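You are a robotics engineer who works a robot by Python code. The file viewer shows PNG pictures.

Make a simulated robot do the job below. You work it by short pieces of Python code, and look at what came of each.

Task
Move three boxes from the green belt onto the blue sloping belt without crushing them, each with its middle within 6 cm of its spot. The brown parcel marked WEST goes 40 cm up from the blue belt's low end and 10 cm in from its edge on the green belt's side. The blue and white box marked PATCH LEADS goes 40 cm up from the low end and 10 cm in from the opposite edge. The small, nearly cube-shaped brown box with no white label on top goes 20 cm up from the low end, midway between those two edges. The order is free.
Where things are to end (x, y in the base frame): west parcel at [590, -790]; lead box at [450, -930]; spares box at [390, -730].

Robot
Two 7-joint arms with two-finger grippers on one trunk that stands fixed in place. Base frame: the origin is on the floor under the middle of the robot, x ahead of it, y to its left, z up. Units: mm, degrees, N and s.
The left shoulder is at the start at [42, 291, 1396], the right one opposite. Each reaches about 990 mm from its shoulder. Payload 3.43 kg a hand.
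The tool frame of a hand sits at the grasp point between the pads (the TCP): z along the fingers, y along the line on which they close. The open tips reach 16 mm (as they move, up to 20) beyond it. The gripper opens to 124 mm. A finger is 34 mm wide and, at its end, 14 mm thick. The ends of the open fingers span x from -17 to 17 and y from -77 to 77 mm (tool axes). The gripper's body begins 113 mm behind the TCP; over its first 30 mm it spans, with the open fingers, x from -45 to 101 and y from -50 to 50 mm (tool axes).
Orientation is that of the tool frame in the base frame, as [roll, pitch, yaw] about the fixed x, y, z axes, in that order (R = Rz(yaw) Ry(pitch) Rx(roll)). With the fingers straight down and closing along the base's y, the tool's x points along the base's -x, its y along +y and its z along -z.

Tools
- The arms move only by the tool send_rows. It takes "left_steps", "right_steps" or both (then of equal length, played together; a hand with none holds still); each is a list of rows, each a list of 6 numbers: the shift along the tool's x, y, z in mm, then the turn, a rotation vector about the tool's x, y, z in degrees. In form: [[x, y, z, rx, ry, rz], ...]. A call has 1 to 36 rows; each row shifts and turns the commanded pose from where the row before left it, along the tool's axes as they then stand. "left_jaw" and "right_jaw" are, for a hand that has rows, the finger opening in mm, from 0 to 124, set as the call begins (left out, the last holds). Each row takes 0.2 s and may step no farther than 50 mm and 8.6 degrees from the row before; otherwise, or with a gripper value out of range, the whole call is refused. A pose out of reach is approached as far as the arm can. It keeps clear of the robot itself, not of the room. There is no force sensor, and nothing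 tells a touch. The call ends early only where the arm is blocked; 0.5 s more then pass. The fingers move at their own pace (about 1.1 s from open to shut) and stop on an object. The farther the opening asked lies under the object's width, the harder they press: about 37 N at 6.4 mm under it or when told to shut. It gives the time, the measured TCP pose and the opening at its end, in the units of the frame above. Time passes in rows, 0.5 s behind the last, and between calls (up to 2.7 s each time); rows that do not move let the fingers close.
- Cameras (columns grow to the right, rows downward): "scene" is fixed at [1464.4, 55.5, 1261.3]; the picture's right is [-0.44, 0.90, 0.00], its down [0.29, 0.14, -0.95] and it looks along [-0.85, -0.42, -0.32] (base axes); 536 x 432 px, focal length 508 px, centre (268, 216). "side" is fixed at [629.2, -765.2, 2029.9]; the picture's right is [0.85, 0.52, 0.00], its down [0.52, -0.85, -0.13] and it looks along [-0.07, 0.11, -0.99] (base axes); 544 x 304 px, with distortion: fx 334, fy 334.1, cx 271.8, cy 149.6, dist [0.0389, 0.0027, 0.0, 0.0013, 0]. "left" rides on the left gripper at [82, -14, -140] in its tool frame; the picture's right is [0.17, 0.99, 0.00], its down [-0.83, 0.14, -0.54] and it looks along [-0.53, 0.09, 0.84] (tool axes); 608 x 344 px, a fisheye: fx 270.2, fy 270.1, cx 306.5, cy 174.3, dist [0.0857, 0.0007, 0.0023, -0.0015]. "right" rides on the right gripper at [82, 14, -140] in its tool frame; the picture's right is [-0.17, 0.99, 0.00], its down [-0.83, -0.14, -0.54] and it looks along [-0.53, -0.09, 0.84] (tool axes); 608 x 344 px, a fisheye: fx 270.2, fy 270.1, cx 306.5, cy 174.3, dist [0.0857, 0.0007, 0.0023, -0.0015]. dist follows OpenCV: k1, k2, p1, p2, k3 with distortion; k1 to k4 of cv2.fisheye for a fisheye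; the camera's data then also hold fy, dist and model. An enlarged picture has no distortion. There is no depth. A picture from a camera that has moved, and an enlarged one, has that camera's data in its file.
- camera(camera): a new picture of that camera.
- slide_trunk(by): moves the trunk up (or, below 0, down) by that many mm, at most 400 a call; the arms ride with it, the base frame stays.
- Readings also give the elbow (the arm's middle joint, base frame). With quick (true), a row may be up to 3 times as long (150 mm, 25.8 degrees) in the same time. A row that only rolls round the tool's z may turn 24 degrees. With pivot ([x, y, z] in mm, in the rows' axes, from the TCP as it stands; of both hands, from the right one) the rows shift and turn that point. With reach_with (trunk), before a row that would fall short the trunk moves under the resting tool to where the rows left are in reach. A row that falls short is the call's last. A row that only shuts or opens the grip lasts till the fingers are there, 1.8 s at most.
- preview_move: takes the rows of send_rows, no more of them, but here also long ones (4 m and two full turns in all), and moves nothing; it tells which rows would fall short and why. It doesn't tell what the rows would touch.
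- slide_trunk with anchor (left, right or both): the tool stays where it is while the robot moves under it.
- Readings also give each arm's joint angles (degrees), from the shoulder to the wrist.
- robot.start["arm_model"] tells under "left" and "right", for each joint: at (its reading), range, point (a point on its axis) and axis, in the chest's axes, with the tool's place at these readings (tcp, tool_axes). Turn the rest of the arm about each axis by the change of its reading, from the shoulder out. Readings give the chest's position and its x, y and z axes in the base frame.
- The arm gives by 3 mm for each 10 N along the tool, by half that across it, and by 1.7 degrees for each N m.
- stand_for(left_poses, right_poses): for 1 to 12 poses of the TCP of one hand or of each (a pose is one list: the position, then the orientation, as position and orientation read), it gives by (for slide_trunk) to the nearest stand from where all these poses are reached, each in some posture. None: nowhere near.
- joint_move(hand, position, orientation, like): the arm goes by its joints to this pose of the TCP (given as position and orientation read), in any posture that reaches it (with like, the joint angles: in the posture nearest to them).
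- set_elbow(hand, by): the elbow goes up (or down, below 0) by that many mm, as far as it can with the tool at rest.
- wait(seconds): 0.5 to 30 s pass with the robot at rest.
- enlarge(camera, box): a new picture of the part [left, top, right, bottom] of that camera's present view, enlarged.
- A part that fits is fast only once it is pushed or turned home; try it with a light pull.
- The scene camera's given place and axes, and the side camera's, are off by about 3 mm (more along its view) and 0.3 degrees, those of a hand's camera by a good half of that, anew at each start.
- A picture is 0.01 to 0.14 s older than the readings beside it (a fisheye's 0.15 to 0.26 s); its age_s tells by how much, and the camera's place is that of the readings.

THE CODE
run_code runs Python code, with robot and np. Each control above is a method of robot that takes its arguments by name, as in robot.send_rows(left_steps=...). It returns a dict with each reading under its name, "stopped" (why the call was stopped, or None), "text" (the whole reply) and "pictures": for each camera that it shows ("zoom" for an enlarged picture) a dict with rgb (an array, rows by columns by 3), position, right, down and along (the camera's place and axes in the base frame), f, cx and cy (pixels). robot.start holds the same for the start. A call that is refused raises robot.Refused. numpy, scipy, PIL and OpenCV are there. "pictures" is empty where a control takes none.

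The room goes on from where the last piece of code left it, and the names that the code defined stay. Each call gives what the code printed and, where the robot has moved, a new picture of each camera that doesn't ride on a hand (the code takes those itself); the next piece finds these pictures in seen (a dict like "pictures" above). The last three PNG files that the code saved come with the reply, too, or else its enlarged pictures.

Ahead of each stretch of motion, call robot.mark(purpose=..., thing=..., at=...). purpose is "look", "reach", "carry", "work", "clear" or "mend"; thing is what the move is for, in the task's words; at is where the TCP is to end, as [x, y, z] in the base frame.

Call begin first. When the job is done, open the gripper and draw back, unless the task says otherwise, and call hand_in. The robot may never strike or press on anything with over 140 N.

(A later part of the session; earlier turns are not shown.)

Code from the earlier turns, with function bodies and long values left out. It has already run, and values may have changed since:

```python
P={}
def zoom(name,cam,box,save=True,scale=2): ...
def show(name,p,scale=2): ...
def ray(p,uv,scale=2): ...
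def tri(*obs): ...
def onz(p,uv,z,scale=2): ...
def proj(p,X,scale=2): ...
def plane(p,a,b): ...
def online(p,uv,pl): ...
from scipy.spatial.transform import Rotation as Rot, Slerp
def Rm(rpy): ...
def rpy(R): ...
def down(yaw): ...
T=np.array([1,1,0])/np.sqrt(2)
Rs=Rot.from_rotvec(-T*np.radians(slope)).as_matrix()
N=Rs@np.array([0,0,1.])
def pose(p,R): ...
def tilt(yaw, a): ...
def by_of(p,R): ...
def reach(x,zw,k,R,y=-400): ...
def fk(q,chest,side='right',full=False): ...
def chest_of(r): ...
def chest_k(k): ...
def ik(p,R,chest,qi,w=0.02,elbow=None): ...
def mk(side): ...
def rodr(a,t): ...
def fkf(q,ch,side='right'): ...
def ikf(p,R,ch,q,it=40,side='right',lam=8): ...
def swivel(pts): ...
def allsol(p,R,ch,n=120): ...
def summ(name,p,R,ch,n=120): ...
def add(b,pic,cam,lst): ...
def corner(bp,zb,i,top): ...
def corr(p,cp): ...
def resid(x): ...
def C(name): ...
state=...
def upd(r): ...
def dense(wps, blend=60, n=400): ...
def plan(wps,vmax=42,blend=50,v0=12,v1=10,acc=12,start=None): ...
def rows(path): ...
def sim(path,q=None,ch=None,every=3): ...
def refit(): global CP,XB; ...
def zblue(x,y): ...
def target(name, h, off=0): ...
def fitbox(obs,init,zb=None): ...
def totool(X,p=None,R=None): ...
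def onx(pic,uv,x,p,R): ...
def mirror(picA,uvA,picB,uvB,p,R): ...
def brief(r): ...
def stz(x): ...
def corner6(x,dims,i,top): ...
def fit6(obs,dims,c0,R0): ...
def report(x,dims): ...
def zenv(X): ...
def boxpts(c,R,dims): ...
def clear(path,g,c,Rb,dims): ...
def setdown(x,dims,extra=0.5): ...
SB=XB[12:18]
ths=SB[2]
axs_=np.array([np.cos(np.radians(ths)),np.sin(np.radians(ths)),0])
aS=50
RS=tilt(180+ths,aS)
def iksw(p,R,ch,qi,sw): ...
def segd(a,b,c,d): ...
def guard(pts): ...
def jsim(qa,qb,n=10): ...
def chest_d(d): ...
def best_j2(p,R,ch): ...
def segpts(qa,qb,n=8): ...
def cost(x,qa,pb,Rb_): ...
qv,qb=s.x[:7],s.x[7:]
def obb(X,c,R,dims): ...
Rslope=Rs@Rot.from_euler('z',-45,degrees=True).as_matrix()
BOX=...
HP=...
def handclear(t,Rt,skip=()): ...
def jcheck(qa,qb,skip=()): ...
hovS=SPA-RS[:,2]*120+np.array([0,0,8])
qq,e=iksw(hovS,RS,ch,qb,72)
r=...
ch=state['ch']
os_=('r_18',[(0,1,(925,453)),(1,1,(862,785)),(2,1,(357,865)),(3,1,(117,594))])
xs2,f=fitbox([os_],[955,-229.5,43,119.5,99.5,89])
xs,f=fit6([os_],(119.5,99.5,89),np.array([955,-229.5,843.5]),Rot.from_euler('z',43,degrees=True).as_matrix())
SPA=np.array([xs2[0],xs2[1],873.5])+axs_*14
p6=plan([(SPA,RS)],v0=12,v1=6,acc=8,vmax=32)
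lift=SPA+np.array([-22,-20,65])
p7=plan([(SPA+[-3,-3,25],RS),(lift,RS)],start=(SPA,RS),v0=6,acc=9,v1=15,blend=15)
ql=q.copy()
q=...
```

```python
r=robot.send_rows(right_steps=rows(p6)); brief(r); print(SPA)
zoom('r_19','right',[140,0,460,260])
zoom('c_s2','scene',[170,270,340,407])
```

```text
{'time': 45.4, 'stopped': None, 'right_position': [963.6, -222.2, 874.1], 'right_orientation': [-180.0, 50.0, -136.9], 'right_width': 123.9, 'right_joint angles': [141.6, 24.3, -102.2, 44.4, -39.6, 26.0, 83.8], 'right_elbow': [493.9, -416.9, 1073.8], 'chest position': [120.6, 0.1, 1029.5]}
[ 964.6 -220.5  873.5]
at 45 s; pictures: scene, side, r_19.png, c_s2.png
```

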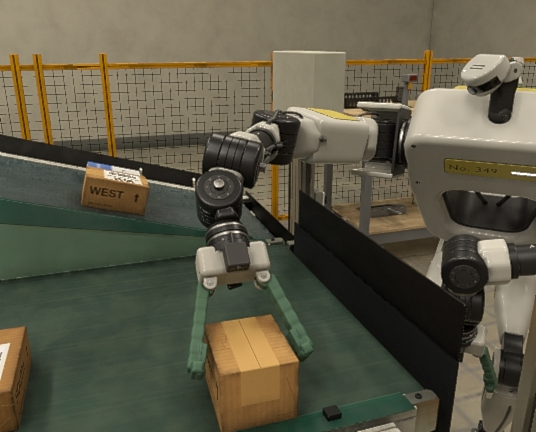

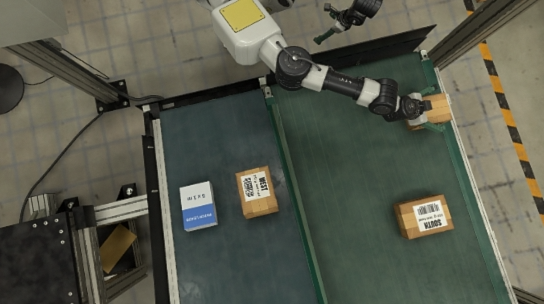

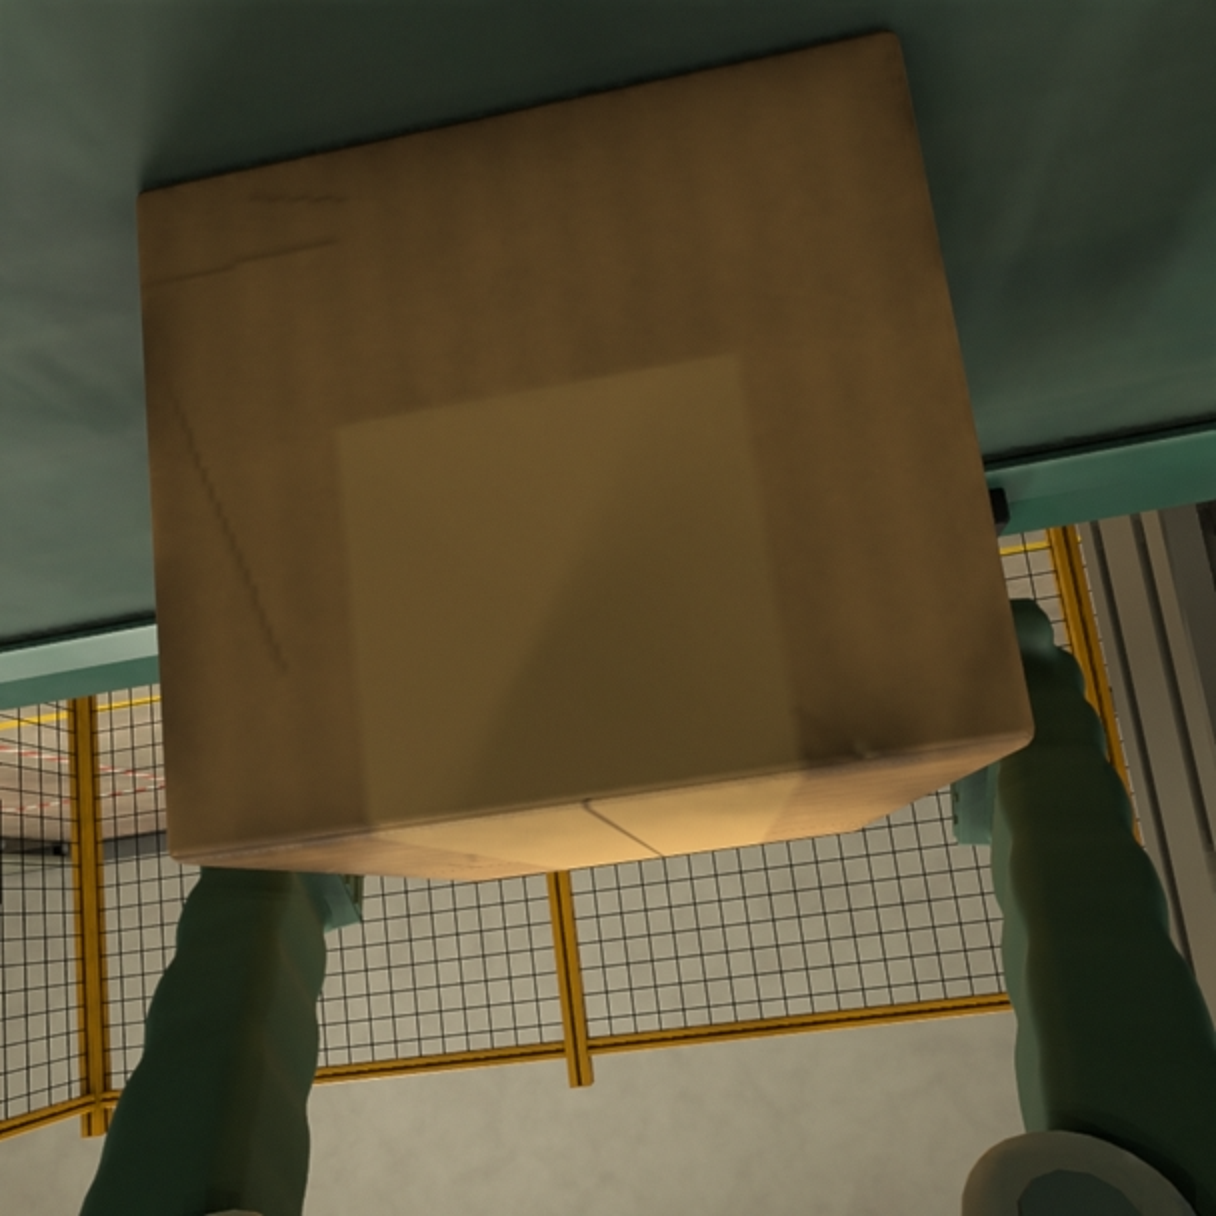

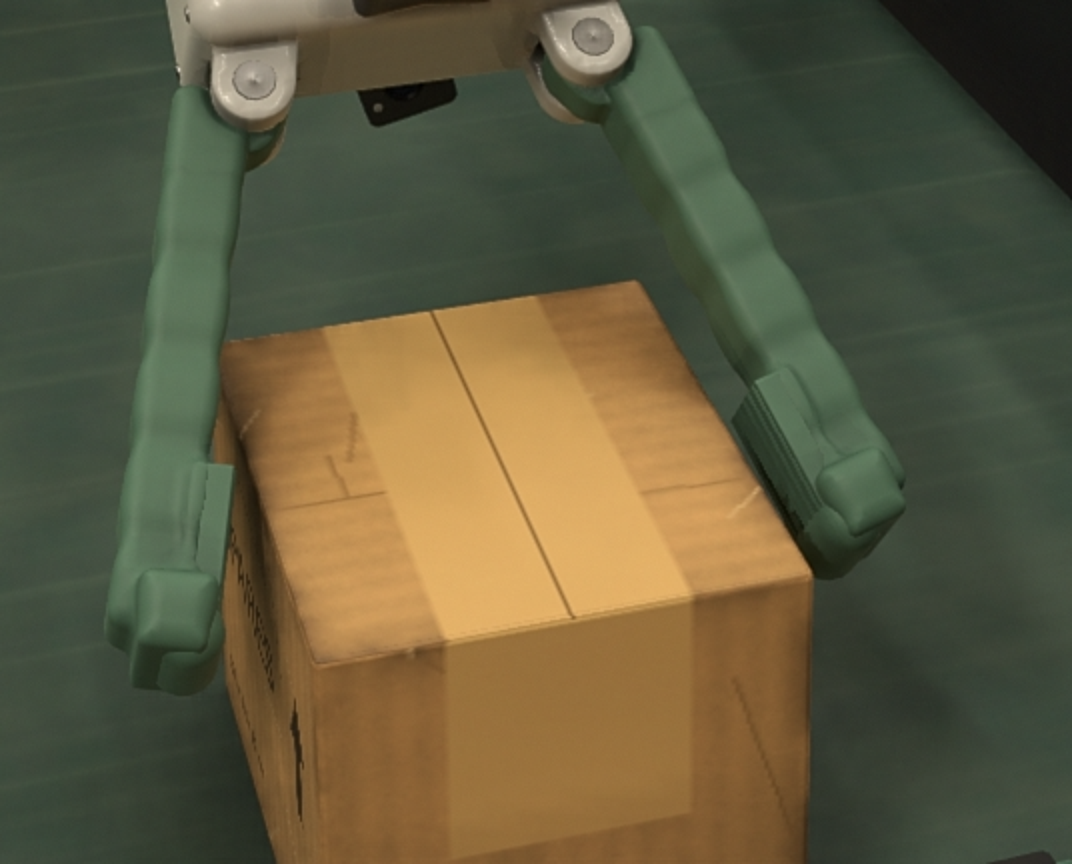

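```python
r=robot.send_rows(right_steps=[[0]*6,[0]*6,[0]*6],right_jaw=104); brief(r)
zoom('r_20','right',[140,0,460,260])
zoom('c_s3','scene',[170,270,340,407])
gS=(state['p'].copy(),state['R'].copy())
```

```text
{'time': 46.6, 'stopped': None, 'right_position': [964.9, -221.6, 874.3], 'right_orientation': [-179.9, 50.0, -136.9], 'right_width': 108.0, 'right_joint angles': [141.6, 24.4, -102.1, 44.6, -39.5, 25.8, 83.8], 'right_elbow': [492.6, -421.0, 1071.6], 'chest position': [120.5, -0.1, 1029.5]}
at 47 s; pictures: scene, side, r_20.png, c_s3.png
```

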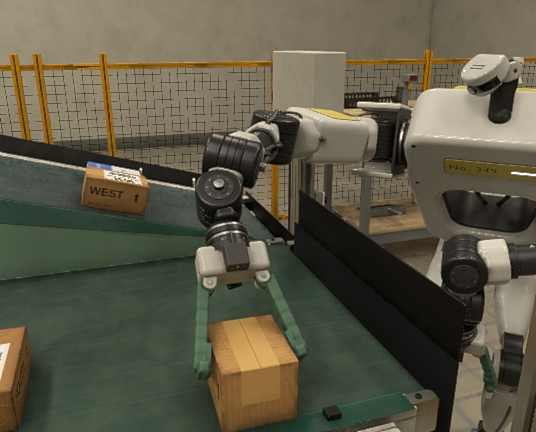

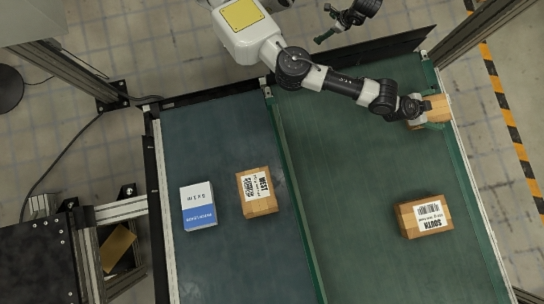

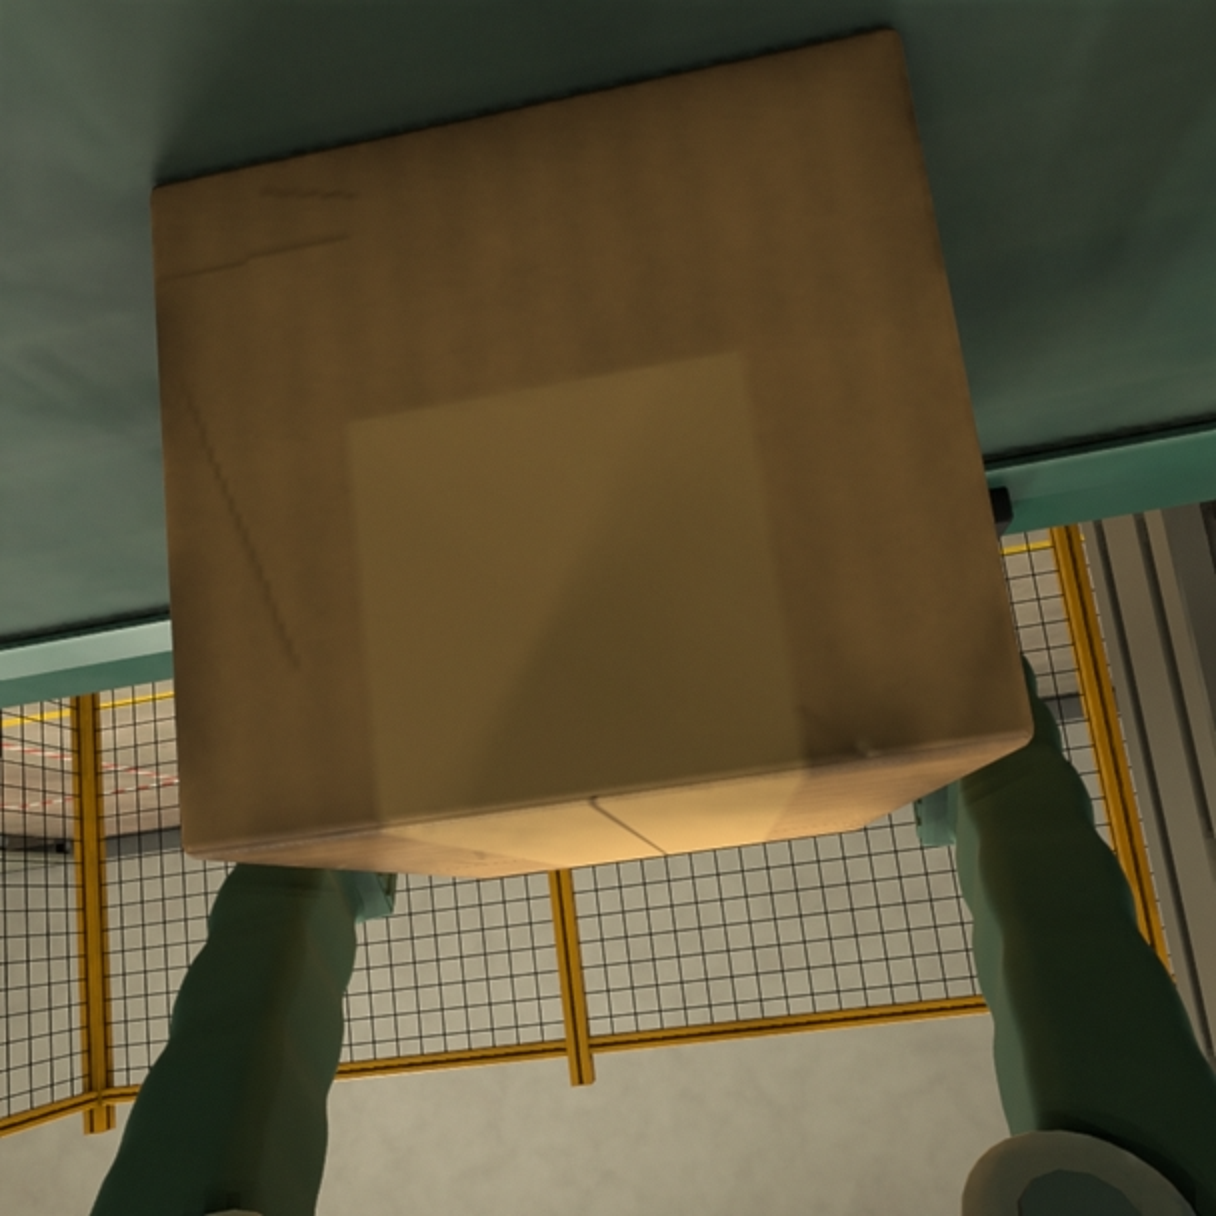

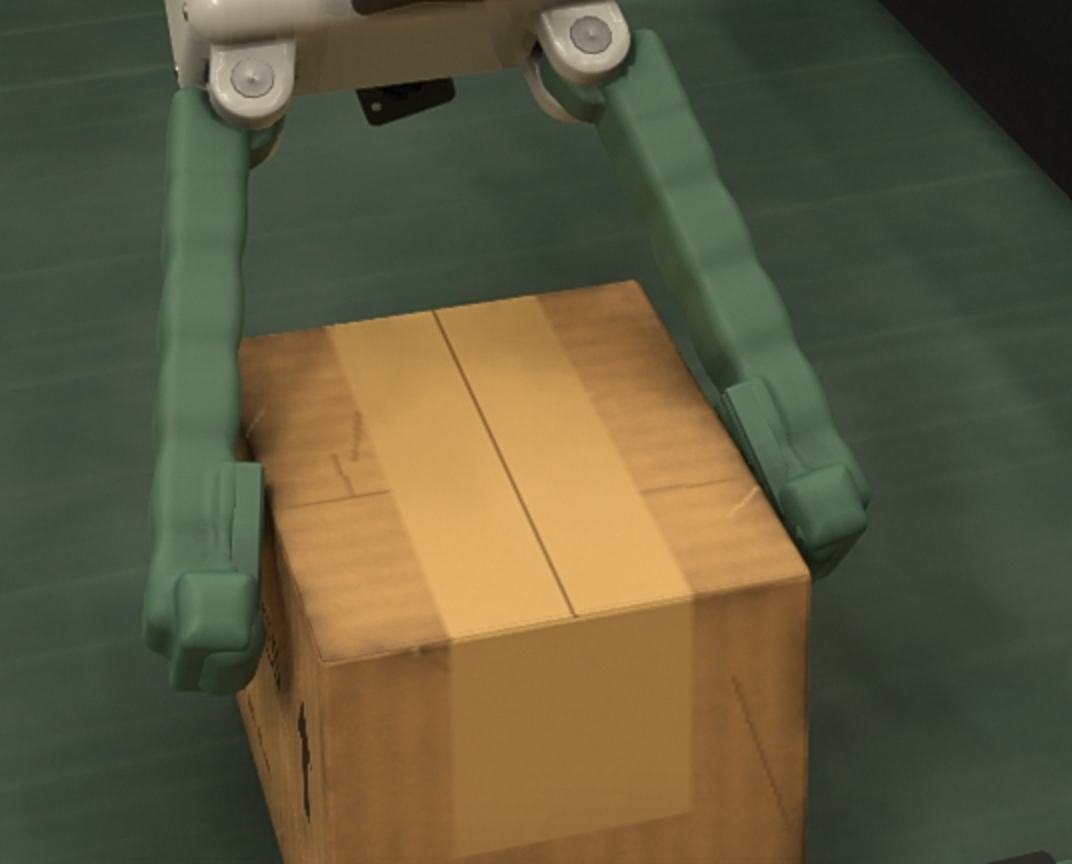

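```python
r=robot.send_rows(right_steps=[[0]*6,[0]*6],right_jaw=107.2); brief(r)
zoom('r_21','right',[140,0,460,260])
zoom('c_s4','scene',[170,270,340,407])
def edgepos(name,y,x0,x1):
    a=P[name]['rgb'].astype(float); g=a[y-2:y+3,x0:x1].mean(0); v=g[:,0]-g[:,1]
    d=np.abs(np.gradient(v)); i=d.argmax(); w=d[max(i-2,0):i+3]; return x0+float((np.arange(max(i-2,0),max(i-2,0)+len(w))*w).sum()/w.sum())
for n in ('c_s2','c_s3','c_s4'):
    l,rr=edgepos(n,420,120,150),edgepos(n,420,390,420); print(n,round(l,2),round(rr,2))
for n in ('r_19','r_20','r_21'):
    l,rr=edgepos(n,200,55,110),edgepos(n,120,440,490); print(n,round(l,2),round(rr,2),round(rr-l,2))
```

```text
{'time': 47.5, 'stopped': None, 'right_position': [964.9, -221.5, 874.3], 'right_orientation': [-179.8, 50.1, -137.0], 'right_width': 108.9, 'right_joint angles': [141.6, 24.5, -102.1, 44.6, -39.5, 25.8, 83.8], 'right_elbow': [494.3, -423.1, 1070.4], 'chest position': [120.5, -0.1, 1029.5]}
c_s2 134.75 403.07
c_s3 138.15 402.06
c_s4 137.16 403.06
r_19 72.27 468.89 396.61
r_20 79.31 469.31 390.0
r_21 77.97 471.03 393.05
at 48 s; pictures: scene, side, r_21.png, c_s4.png
```

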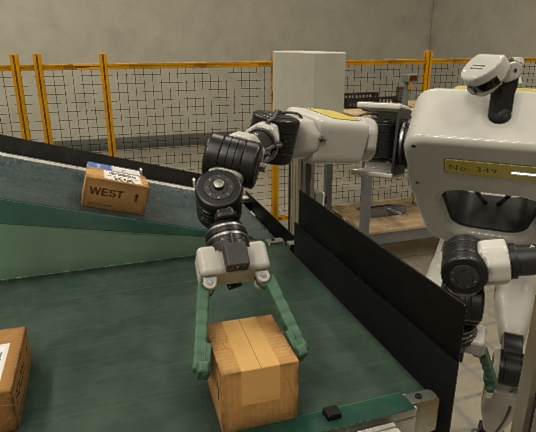

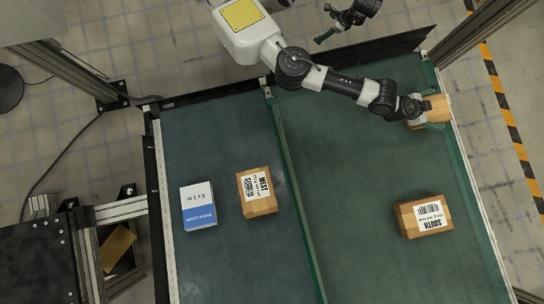

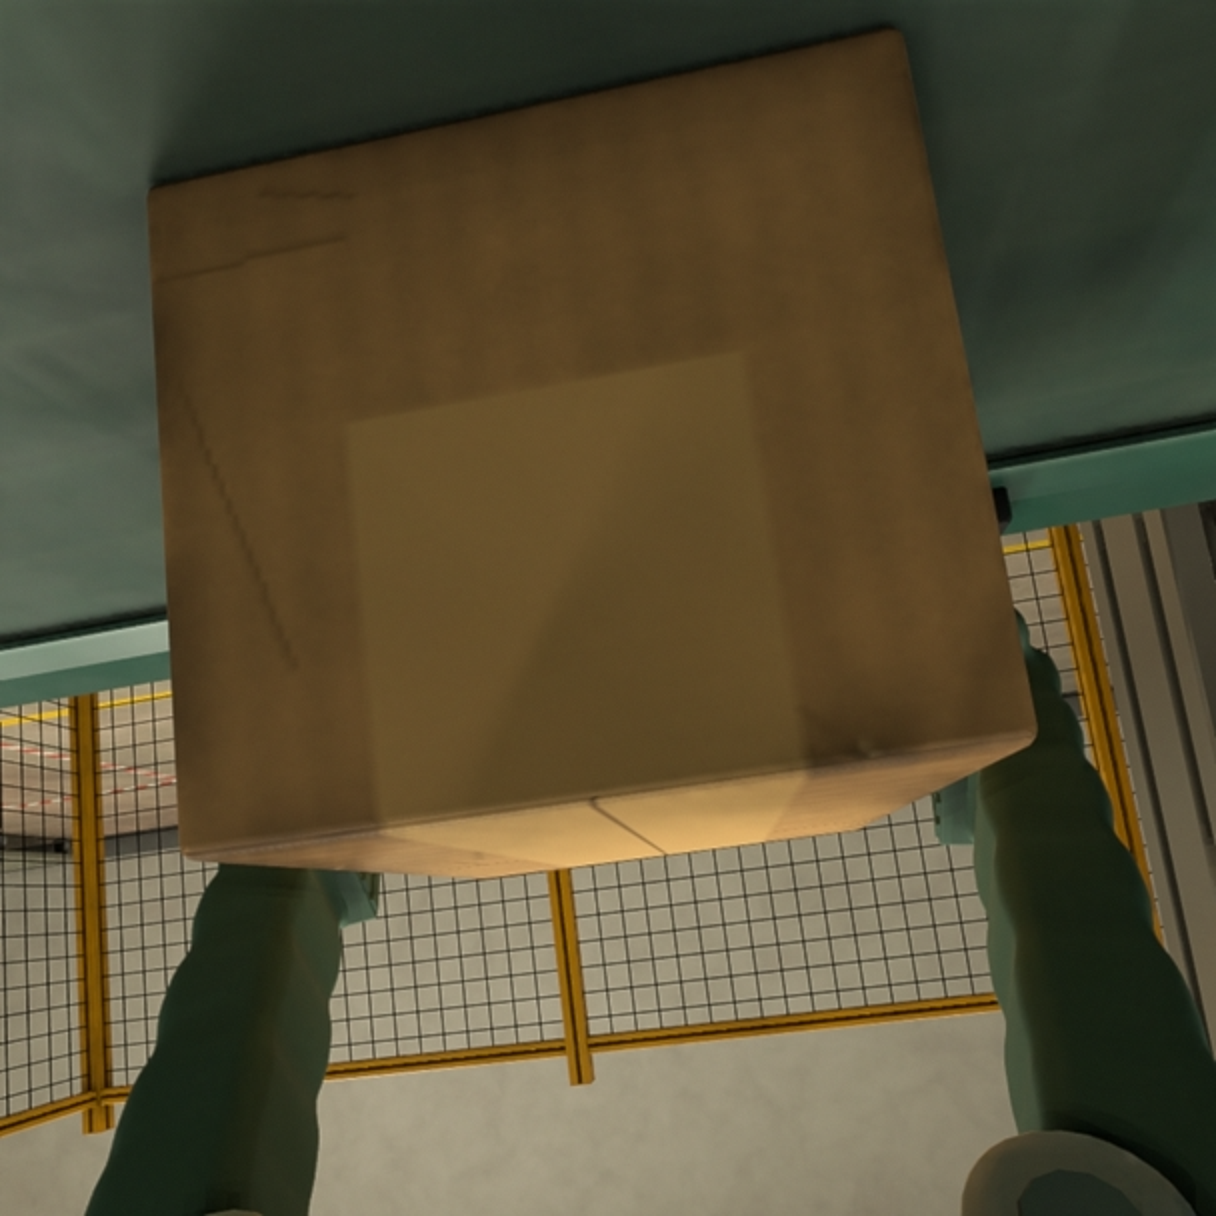

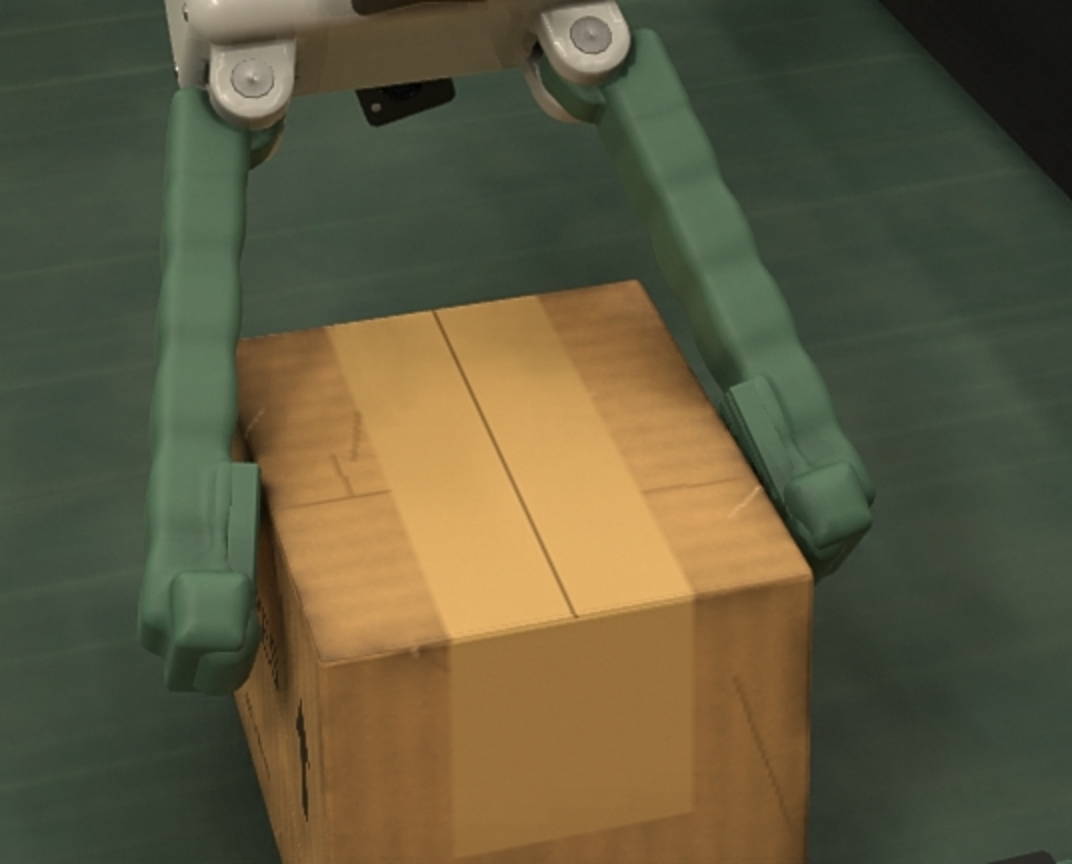

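```python
yawp=180
RPs=Rs@tilt(yawp,aS); d=Rs@np.array([np.cos(np.radians(yawp-180)),np.sin(np.radians(yawp-180)),0])
PTs=target('spares',75.4)+d*13
robot.mark(purpose='carry',thing='small, nearly cube-shaped brown box (spares box)',at=[float(round(v)) for v in PTs])
p0=state['p']
p7=plan([(p0+[-3,-3,25],state['R']),(p0+[-20,-18,58],state['R'])],v0=6,acc=8,v1=14,blend=15)
r=robot.send_rows(right_steps=rows(p7)); brief(r)
zoom('r_22','right',[140,0,460,260])
zoom('c_s5','scene',[160,240,330,400])
```

```text
{'time': 49.1, 'stopped': None, 'right_position': [944.3, -241.3, 931.3], 'right_orientation': [-179.8, 50.1, -137.0], 'right_width': 108.9, 'right_joint angles': [147.4, 28.4, -102.3, 50.0, -43.3, 26.5, 85.4], 'right_elbow': [478.4, -444.2, 1105.1], 'chest position': [120.2, 0.1, 1032.2]}
at 49 s; pictures: scene, side, r_22.png, c_s5.png
```

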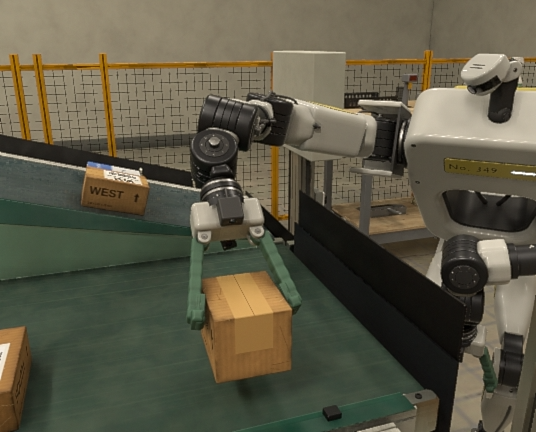

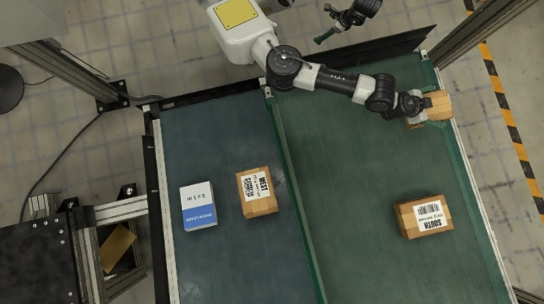

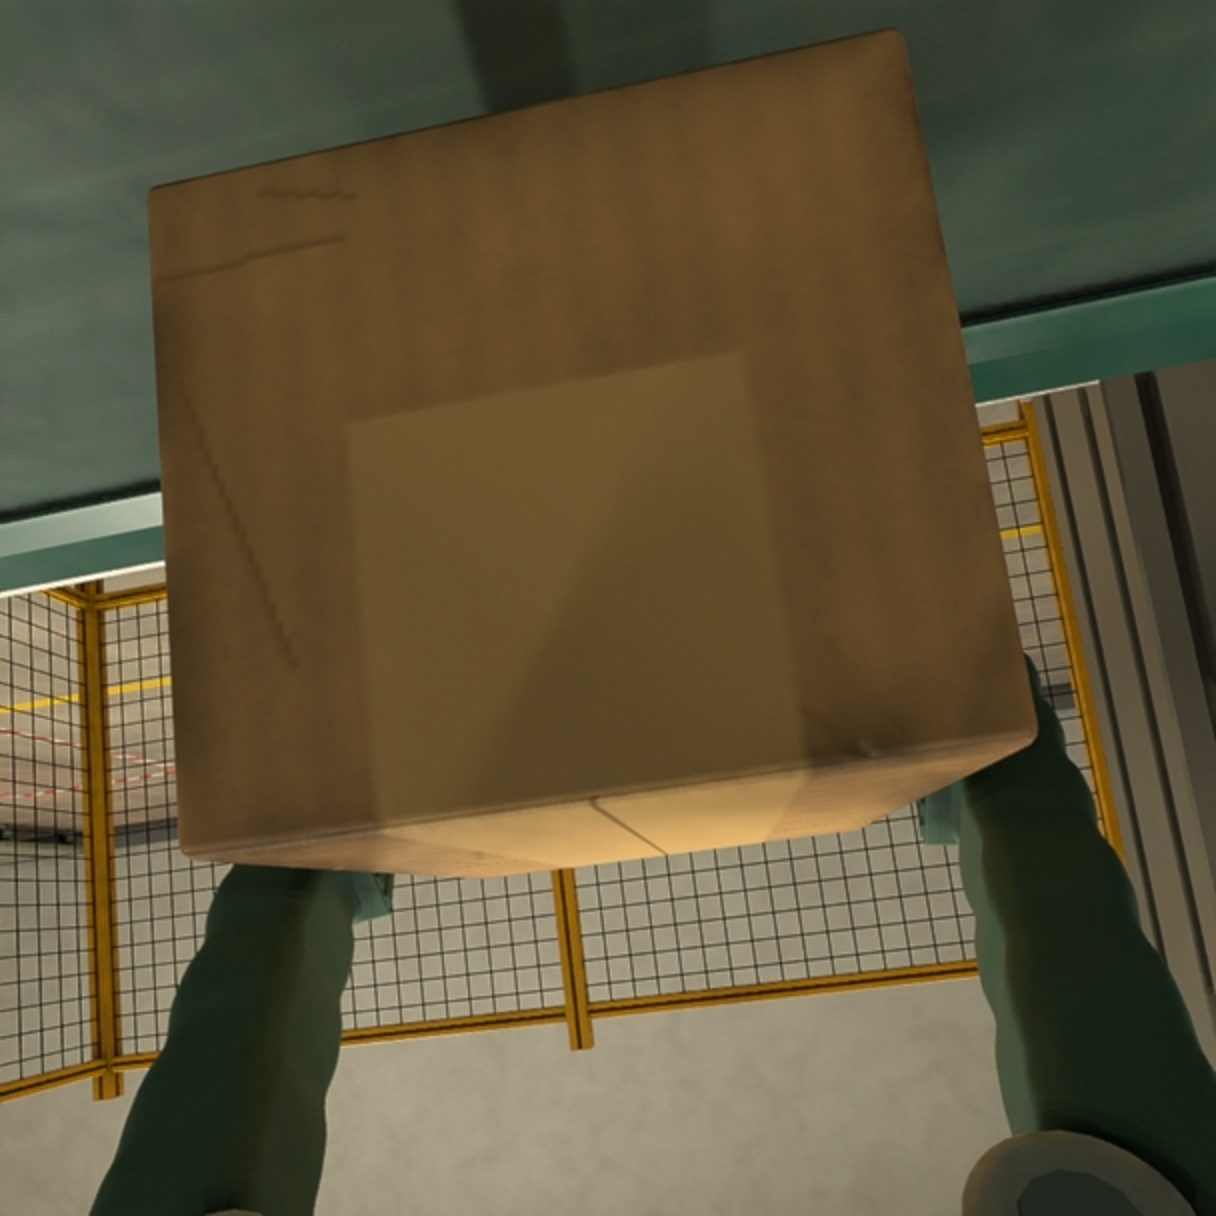

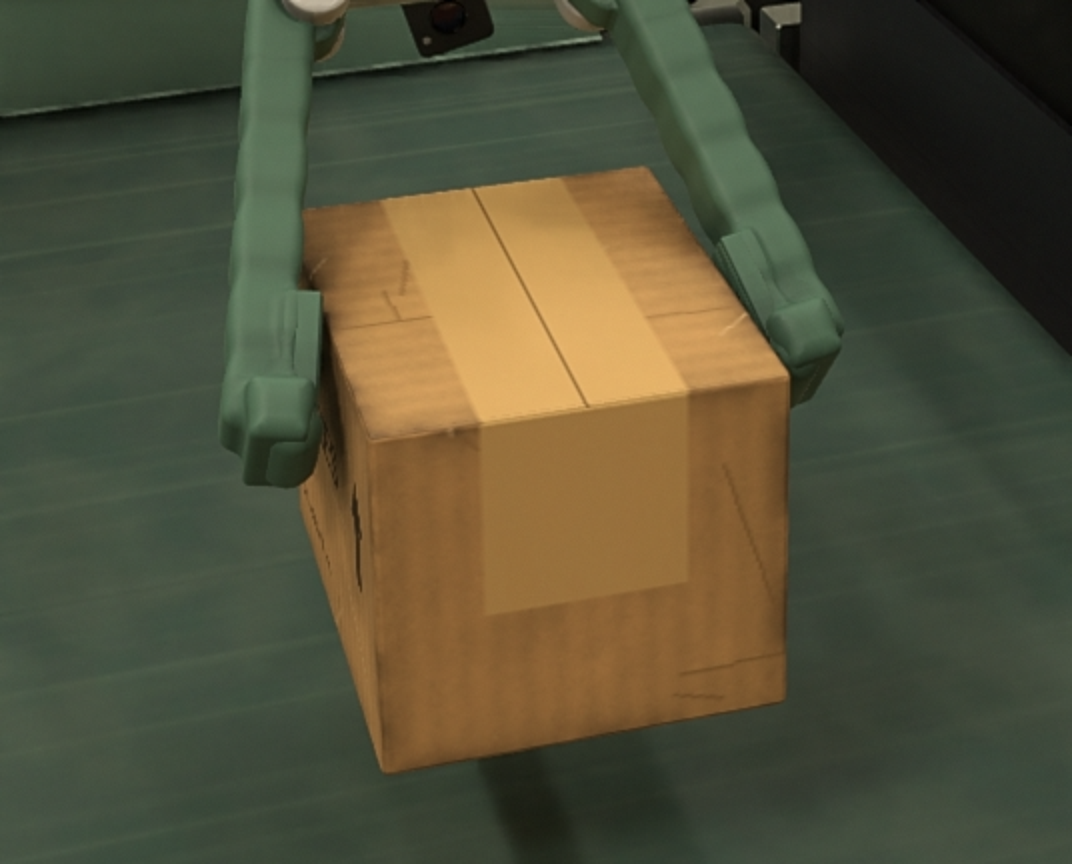

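```python
ch=state['ch']
cS=np.array([xs2[0],xs2[1],843.9]); RbS=Rot.from_euler('z',43.2,degrees=True).as_matrix()
def boxall(c,R,dims):
    g=np.linspace(-.5,.5,5)
    return np.array([c+R@(np.array([a,b,e])*dims) for a in g for b in g for e in g])
locS=(boxall(cS,RbS,np.array([120,100,90]))-gS[0])@gS[1]
plans={}
for yaw in (225,200,180):
    RPs=Rs@tilt(yaw,aS); d=Rs@np.array([np.cos(np.radians(yaw-180)),np.sin(np.radians(yaw-180)),0])
    PTs=target('spares',75.4)+d*13
    p8=plan([(np.array([840,-325,985]),tilt(223-(223-yaw)*.15,aS)),(PTs+N*68+T*90,Rs@tilt(yaw+(223-yaw)*.1,aS)),(PTs+N*50,RPs),(PTs+N*18,RPs)],v0=14,v1=8,vmax=42,acc=10)
    plans[yaw]=(p8,PTs)
    print(yaw,len(p8),PTs,robot.preview_move(right_steps=rows(p8))['text'])
    print(' box over belts',clear(p8,gS,cS,RbS,(120,100,90)))
    print(' box to others',[round(min(obb(X,*BOX[k]) for X in p+locS@R.T for k in('west','lead'))) for p,R in p8[-8:]])
    print(' hand',{k:round(min(handclear(p,R,('spares',))[k] for p,R in p8+[(PTs,RPs)])) for k in('west','lead','belt')})
    q=sim(p8,every=3)
```

```text
225 23 [ 393.4 -715.   917.9] every row is in reach
 box over belts [57, 62, 70, 83, 97, 107, 109, 108, 107, 106, 105, 104, 51, 53, 55, 57, 59, 67, 63, 54, 42, 26, 18]
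 box to others [64, 66, 69, 70, 67, 63, 63, 63]
 hand {'west': 42, 'lead': 69, 'belt': 50}
0 [ 944. -241.  931.] [ 147.   29. -102.   51.  -43.   26.   86.] err 0.0 elbow [ 477. -448. 1106.]
3 [ 894. -281.  957.] [ 151.   40. -100.   65.  -47.   23.   87.] err 0.0 elbow [ 436. -512. 1117.]
6 [ 803. -354.  985.] [157.  56. -99.  84. -53.  21.  87.] err 0.0 elbow [ 354. -594. 1117.]
9 [ 708. -429.  984.] [163.  73. -98.  98. -59.  21.  81.] err 0.0 elbow [ 258. -650. 1088.]
12 [ 613. -505.  984.] [170.  89. -95. 105. -71.  23.  71.] err 0.0 elbow [ 170. -675. 1042.]
15 [ 518. -580.  984.] [163. 101. -78. 105. -84.  28.  56.] err 0.0 elbow [  96. -675. 1003.]
18 [ 427. -658.  978.] [135. 113. -57.  98. -84.  39.  37.] err 0.0 elbow [   6. -655. 1030.]
21 [ 389. -710.  943.] [128. 117. -61.  89. -83.  45.  23.] err 0.0 elbow [ -16. -645. 1046.]
22 [ 390. -712.  935.] [128. 117. -63.  89. -82.  44.  23.] err 0.1 elbow [ -16. -645. 1043.]
200 23 [ 396.3 -719.6  919.4] every row is in reach
 box over belts [57, 62, 70, 83, 97, 107, 109, 107, 106, 105, 103, 102, 52, 53, 55, 57, 61, 67, 63, 54, 42, 26, 18]
 box to others [68, 56, 49, 50, 50, 50, 50, 50]
 hand {'west': 52, 'lead': 49, 'belt': 50}
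0 [ 944. -241.  931.] [ 147.   29. -102.   51.  -43.   26.   86.] err 0.0 elbow [ 477. -448. 1106.]
3 [ 894. -281.  957.] [151.  40. -99.  67. -47.  20.  89.] err 0.0 elbow [ 435. -514. 1116.]
6 [ 803. -355.  985.] [157.  57. -97.  88. -53.  15.  93.] err 0.0 elbow [ 349. -598. 1114.]
9 [ 709. -431.  985.] [162.  75. -96. 105. -58.  10.  92.] err 0.0 elbow [ 248. -655. 1081.]
12 [ 615. -507.  985.] [169.  92. -92. 116. -67.  10.  88.] err 0.0 elbow [ 150. -677. 1028.]
15 [ 521. -583.  985.] [170. 107. -82. 119. -78.  14.  79.] err 0.0 elbow [  67. -668.  971.]
18 [ 430. -663.  979.] [164. 119. -70. 114. -84.  20.  64.] err 0.0 elbow [  -8. -641.  943.]
21 [ 391. -715.  944.] [161. 125. -72. 106. -83.  22.  52.] err 0.0 elbow [ -41. -623.  932.]
22 [ 393. -716.  937.] [162. 126. -73. 106. -82.  22.  52.] err 0.1 elbow [ -42. -622.  929.]
180 23 [ 397.  -724.   920.4] every row is in reach
 box over belts [57, 62, 70, 83, 97, 107, 109, 107, 105, 104, 102, 101, 52, 53, 54, 57, 61, 67, 63, 54, 42, 26, 18]
 box to others [62, 41, 41, 42, 43, 52, 55, 55]
 hand {'west': 55, 'lead': 47, 'belt': 50}
0 [ 944. -241.  931.] [ 147.   29. -102.   51.  -43.   26.   86.] err 0.0 elbow [ 477. -448. 1106.]
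3 [ 894. -282.  957.] [151.  40. -99.  68. -47.  19.  90.] err 0.0 elbow [ 433. -516. 1116.]
6 [ 803. -355.  985.] [157.  58. -97.  91. -53.  10.  97.] err 0.0 elbow [ 346. -600. 1113.]
9 [ 709. -433.  985.] [162.  76. -95. 110. -59.   2. 101.] err 0.0 elbow [ 245. -656. 1079.]
12 [ 615. -510.  985.] [168.  93. -91. 123. -68.  -1. 101.] err 0.0 elbow [ 145. -677. 1025.]
15 [ 522. -587.  986.] [170. 109. -81. 129. -77.   1.  96.] err 0.0 elbow [  56. -665.  963.]
18 [ 431. -667.  980.] [170. 123. -72. 127. -82.   5.  85.] err 0.0 elbow [ -17. -630.  913.]
21 [ 392. -719.  945.] [170. 131. -74. 121. -80.   6.  74.] err 0.0 elbow [ -50. -602.  885.]
22 [ 394. -721.  938.] [170. 131. -75. 121. -78.   5.  73.] err 0.1 elbow [ -52. -600.  882.]
at 49 s; pictures: scene, side
```

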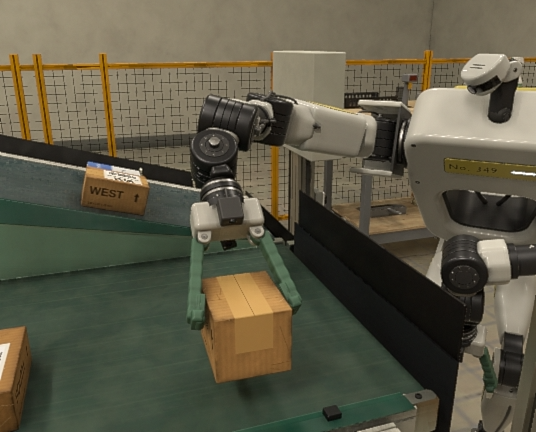

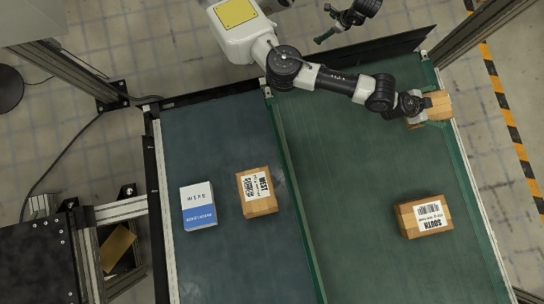

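```python
p8,PTs=plans[225]
robot.mark(purpose='carry',thing='small, nearly cube-shaped brown box (spares box)',at=[float(round(v)) for v in PTs])
r=robot.send_rows(right_steps=rows(p8)); brief(r); print(p8[-1][0])
zoom('r_23','right',[140,0,460,260])
zoom('c_s6','scene',[130,145,240,234])
zoom('s_s6','side',[175,120,265,175])
```

```text
{'time': 53.9, 'stopped': None, 'right_position': [392.3, -712.9, 937.2], 'right_orientation': [-157.0, 47.5, -117.7], 'right_width': 108.9, 'right_joint angles': [112.5, 122.4, -61.2, 91.5, -64.5, 52.4, 29.9], 'right_elbow': [-30.2, -632.4, 1089.7], 'chest position': [120.4, 0.2, 1029.9]}
[ 390.  -711.6  935.2]
at 54 s; pictures: scene, side, r_23.png, c_s6.png, s_s6.png
```

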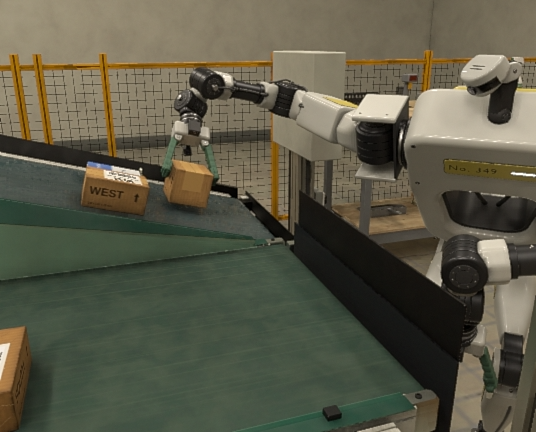

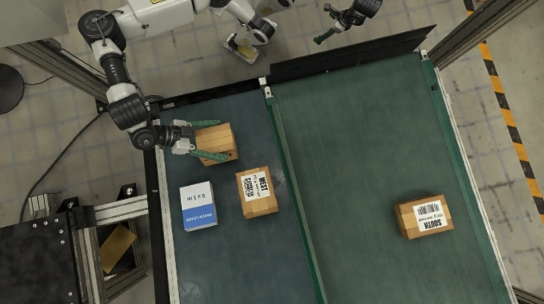

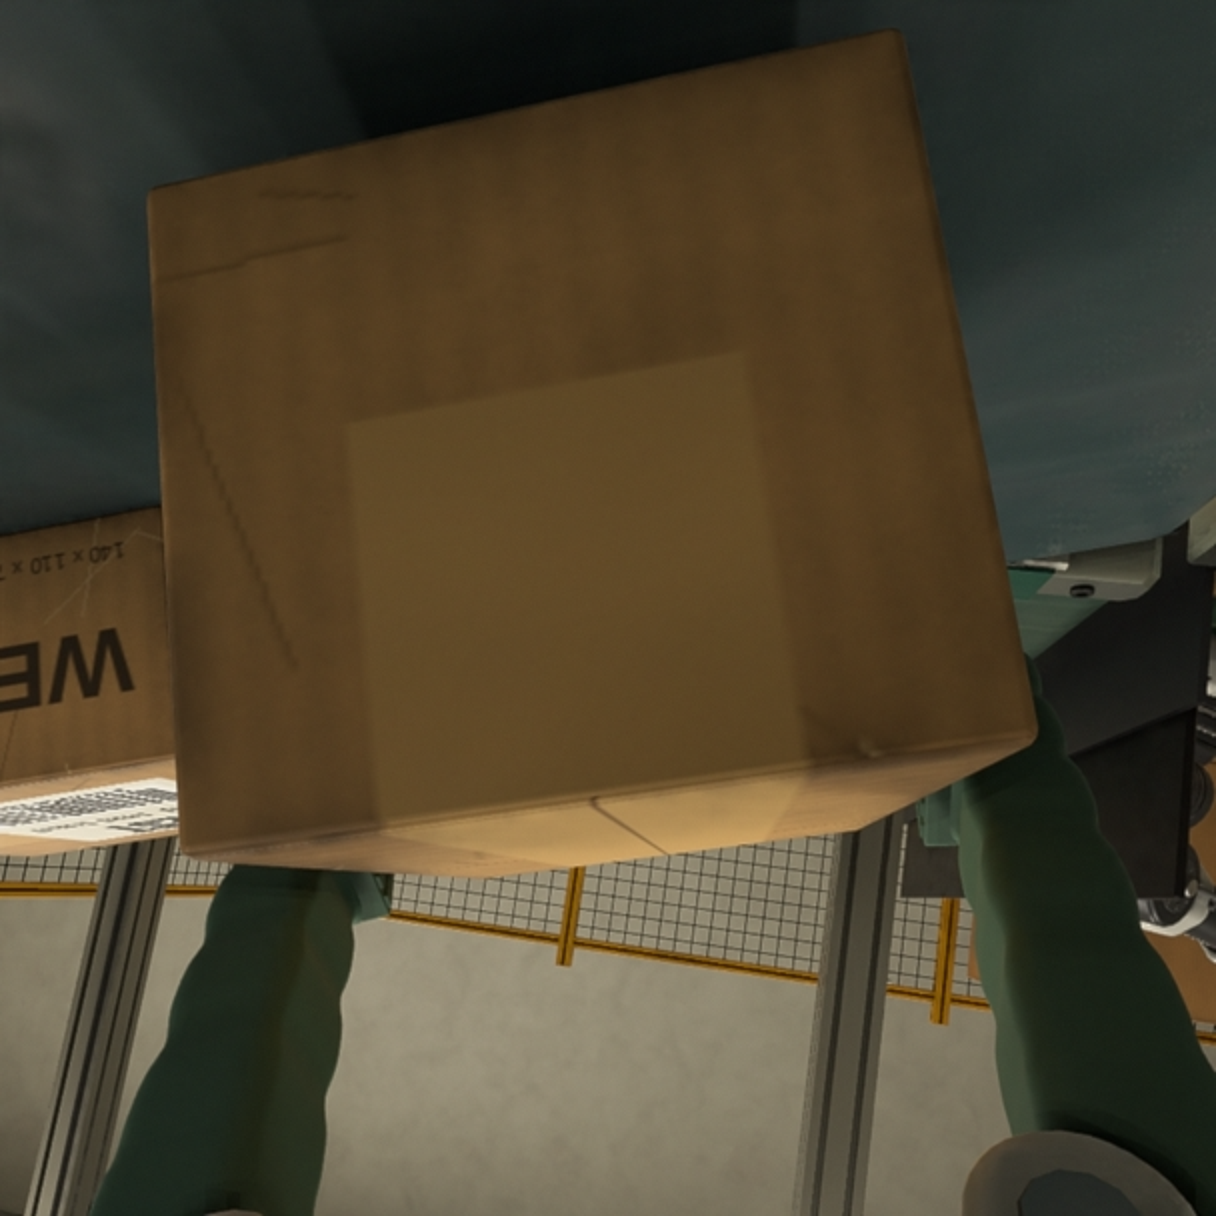

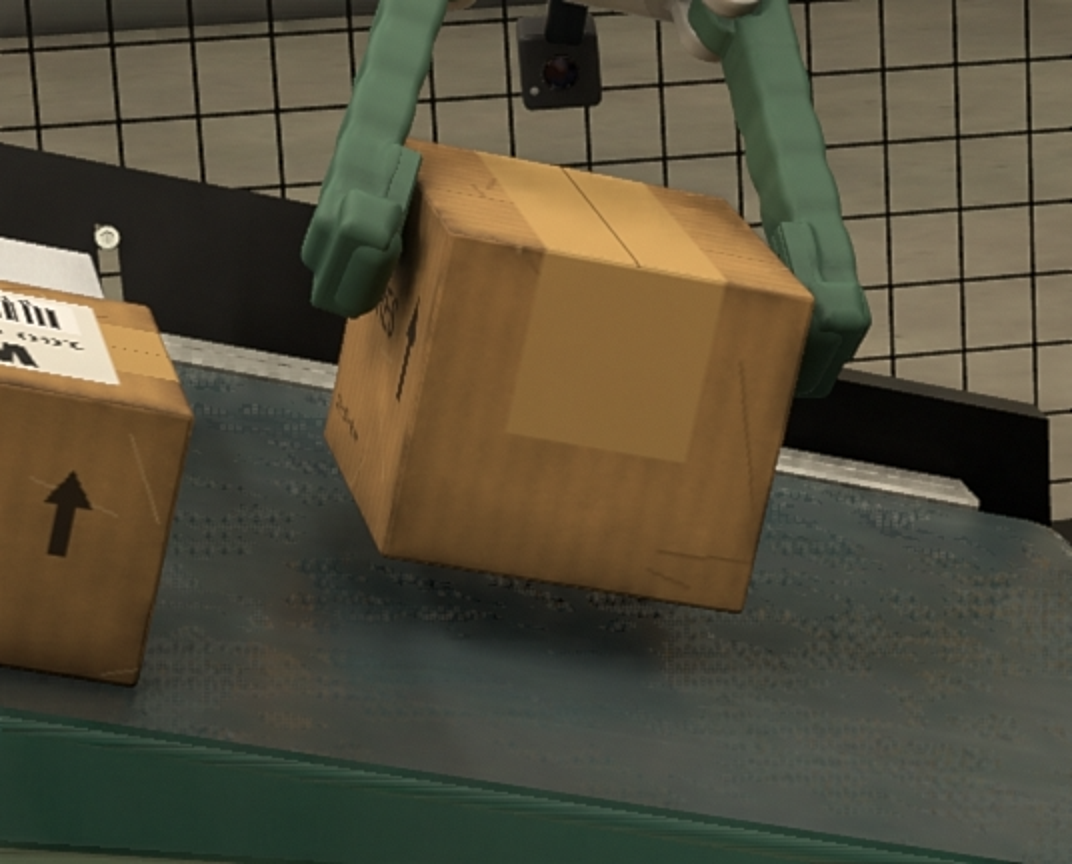

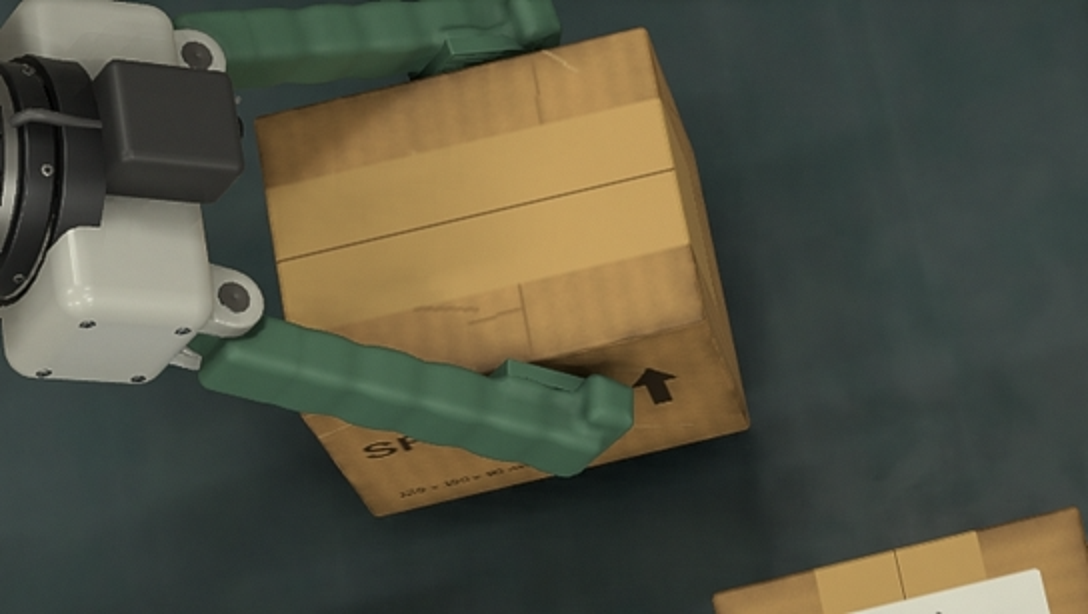

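```python
dS=(119.6,98.7,89.4)
oa=('r_23',[(0,1,(1038,735)),(3,1,(180,857)),(0,0,(903,26)),(3,0,(146,188))])
ob=('c_s6',[(0,1,(727,199)),(1,1,(815,296)),(2,1,(447,235)),(1,0,(742,613)),(2,0,(382,555)),(3,0,(323,432))])
oc=('s_s6',[(0,1,(253,118)),(1,1,(645,26)),(2,1,(707,320)),(2,0,(751,429)),(3,0,(377,518))])
R0s=Rs@Rot.from_euler('z',45,degrees=True).as_matrix()
for o in ([ob,oc],[oa,ob,oc]):
    x,f=fit6(o,dS,state['p']-N*30,R0s); report(x,dS)
# by the grasp itself
Rg=state['R']@gS[1].T; cg=state['p']+Rg@(cS-gS[0])
xg=np.concatenate([cg,Rot.from_matrix(Rg@RbS).as_rotvec()]); report(xg,(120,100,90))
pth=setdown(xg,(120,100,90),-0.3)
pv=robot.preview_move(right_steps=rows(pth))['text'];print(pv); assert pv=='every row is in reach'
r=robot.send_rows(right_steps=rows(pth)); brief(r)
zoom('r_24','right',[140,0,460,260])
zoom('c_s7','scene',[130,145,240,234])
```

```text
centre [ 385.2 -726.4  908.1] rpy [-15.    0.6  44.9] bottom gaps [22.7, 21.4, 20.3, 21.6]
centre [ 387.  -726.2  908.3] rpy [-15.    0.1  45.3] bottom gaps [21.8, 21.8, 20.8, 20.8]
centre [ 387.6 -727.4  907.6] rpy [-15.2   0.2  45.1] bottom gaps [20.5, 20.1, 19.5, 19.8]
gap 19.2083476514746 turn [-0.1 -0.4  0. ] centre after [ 391.5 -731.1  889.1] tcp [ 395.9 -716.5  919. ]
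every row is in reach
{'time': 55.0, 'stopped': None, 'right_position': [395.7, -716.2, 918.9], 'right_orientation': [-156.1, 47.6, -116.5], 'right_width': 108.9, 'right_joint angles': [114.0, 121.7, -64.8, 91.2, -62.4, 51.8, 28.8], 'right_elbow': [-29.3, -633.7, 1087.3], 'chest position': [120.3, 0.3, 1029.9]}
at 55 s; pictures: scene, side, r_24.png, c_s7.png
```

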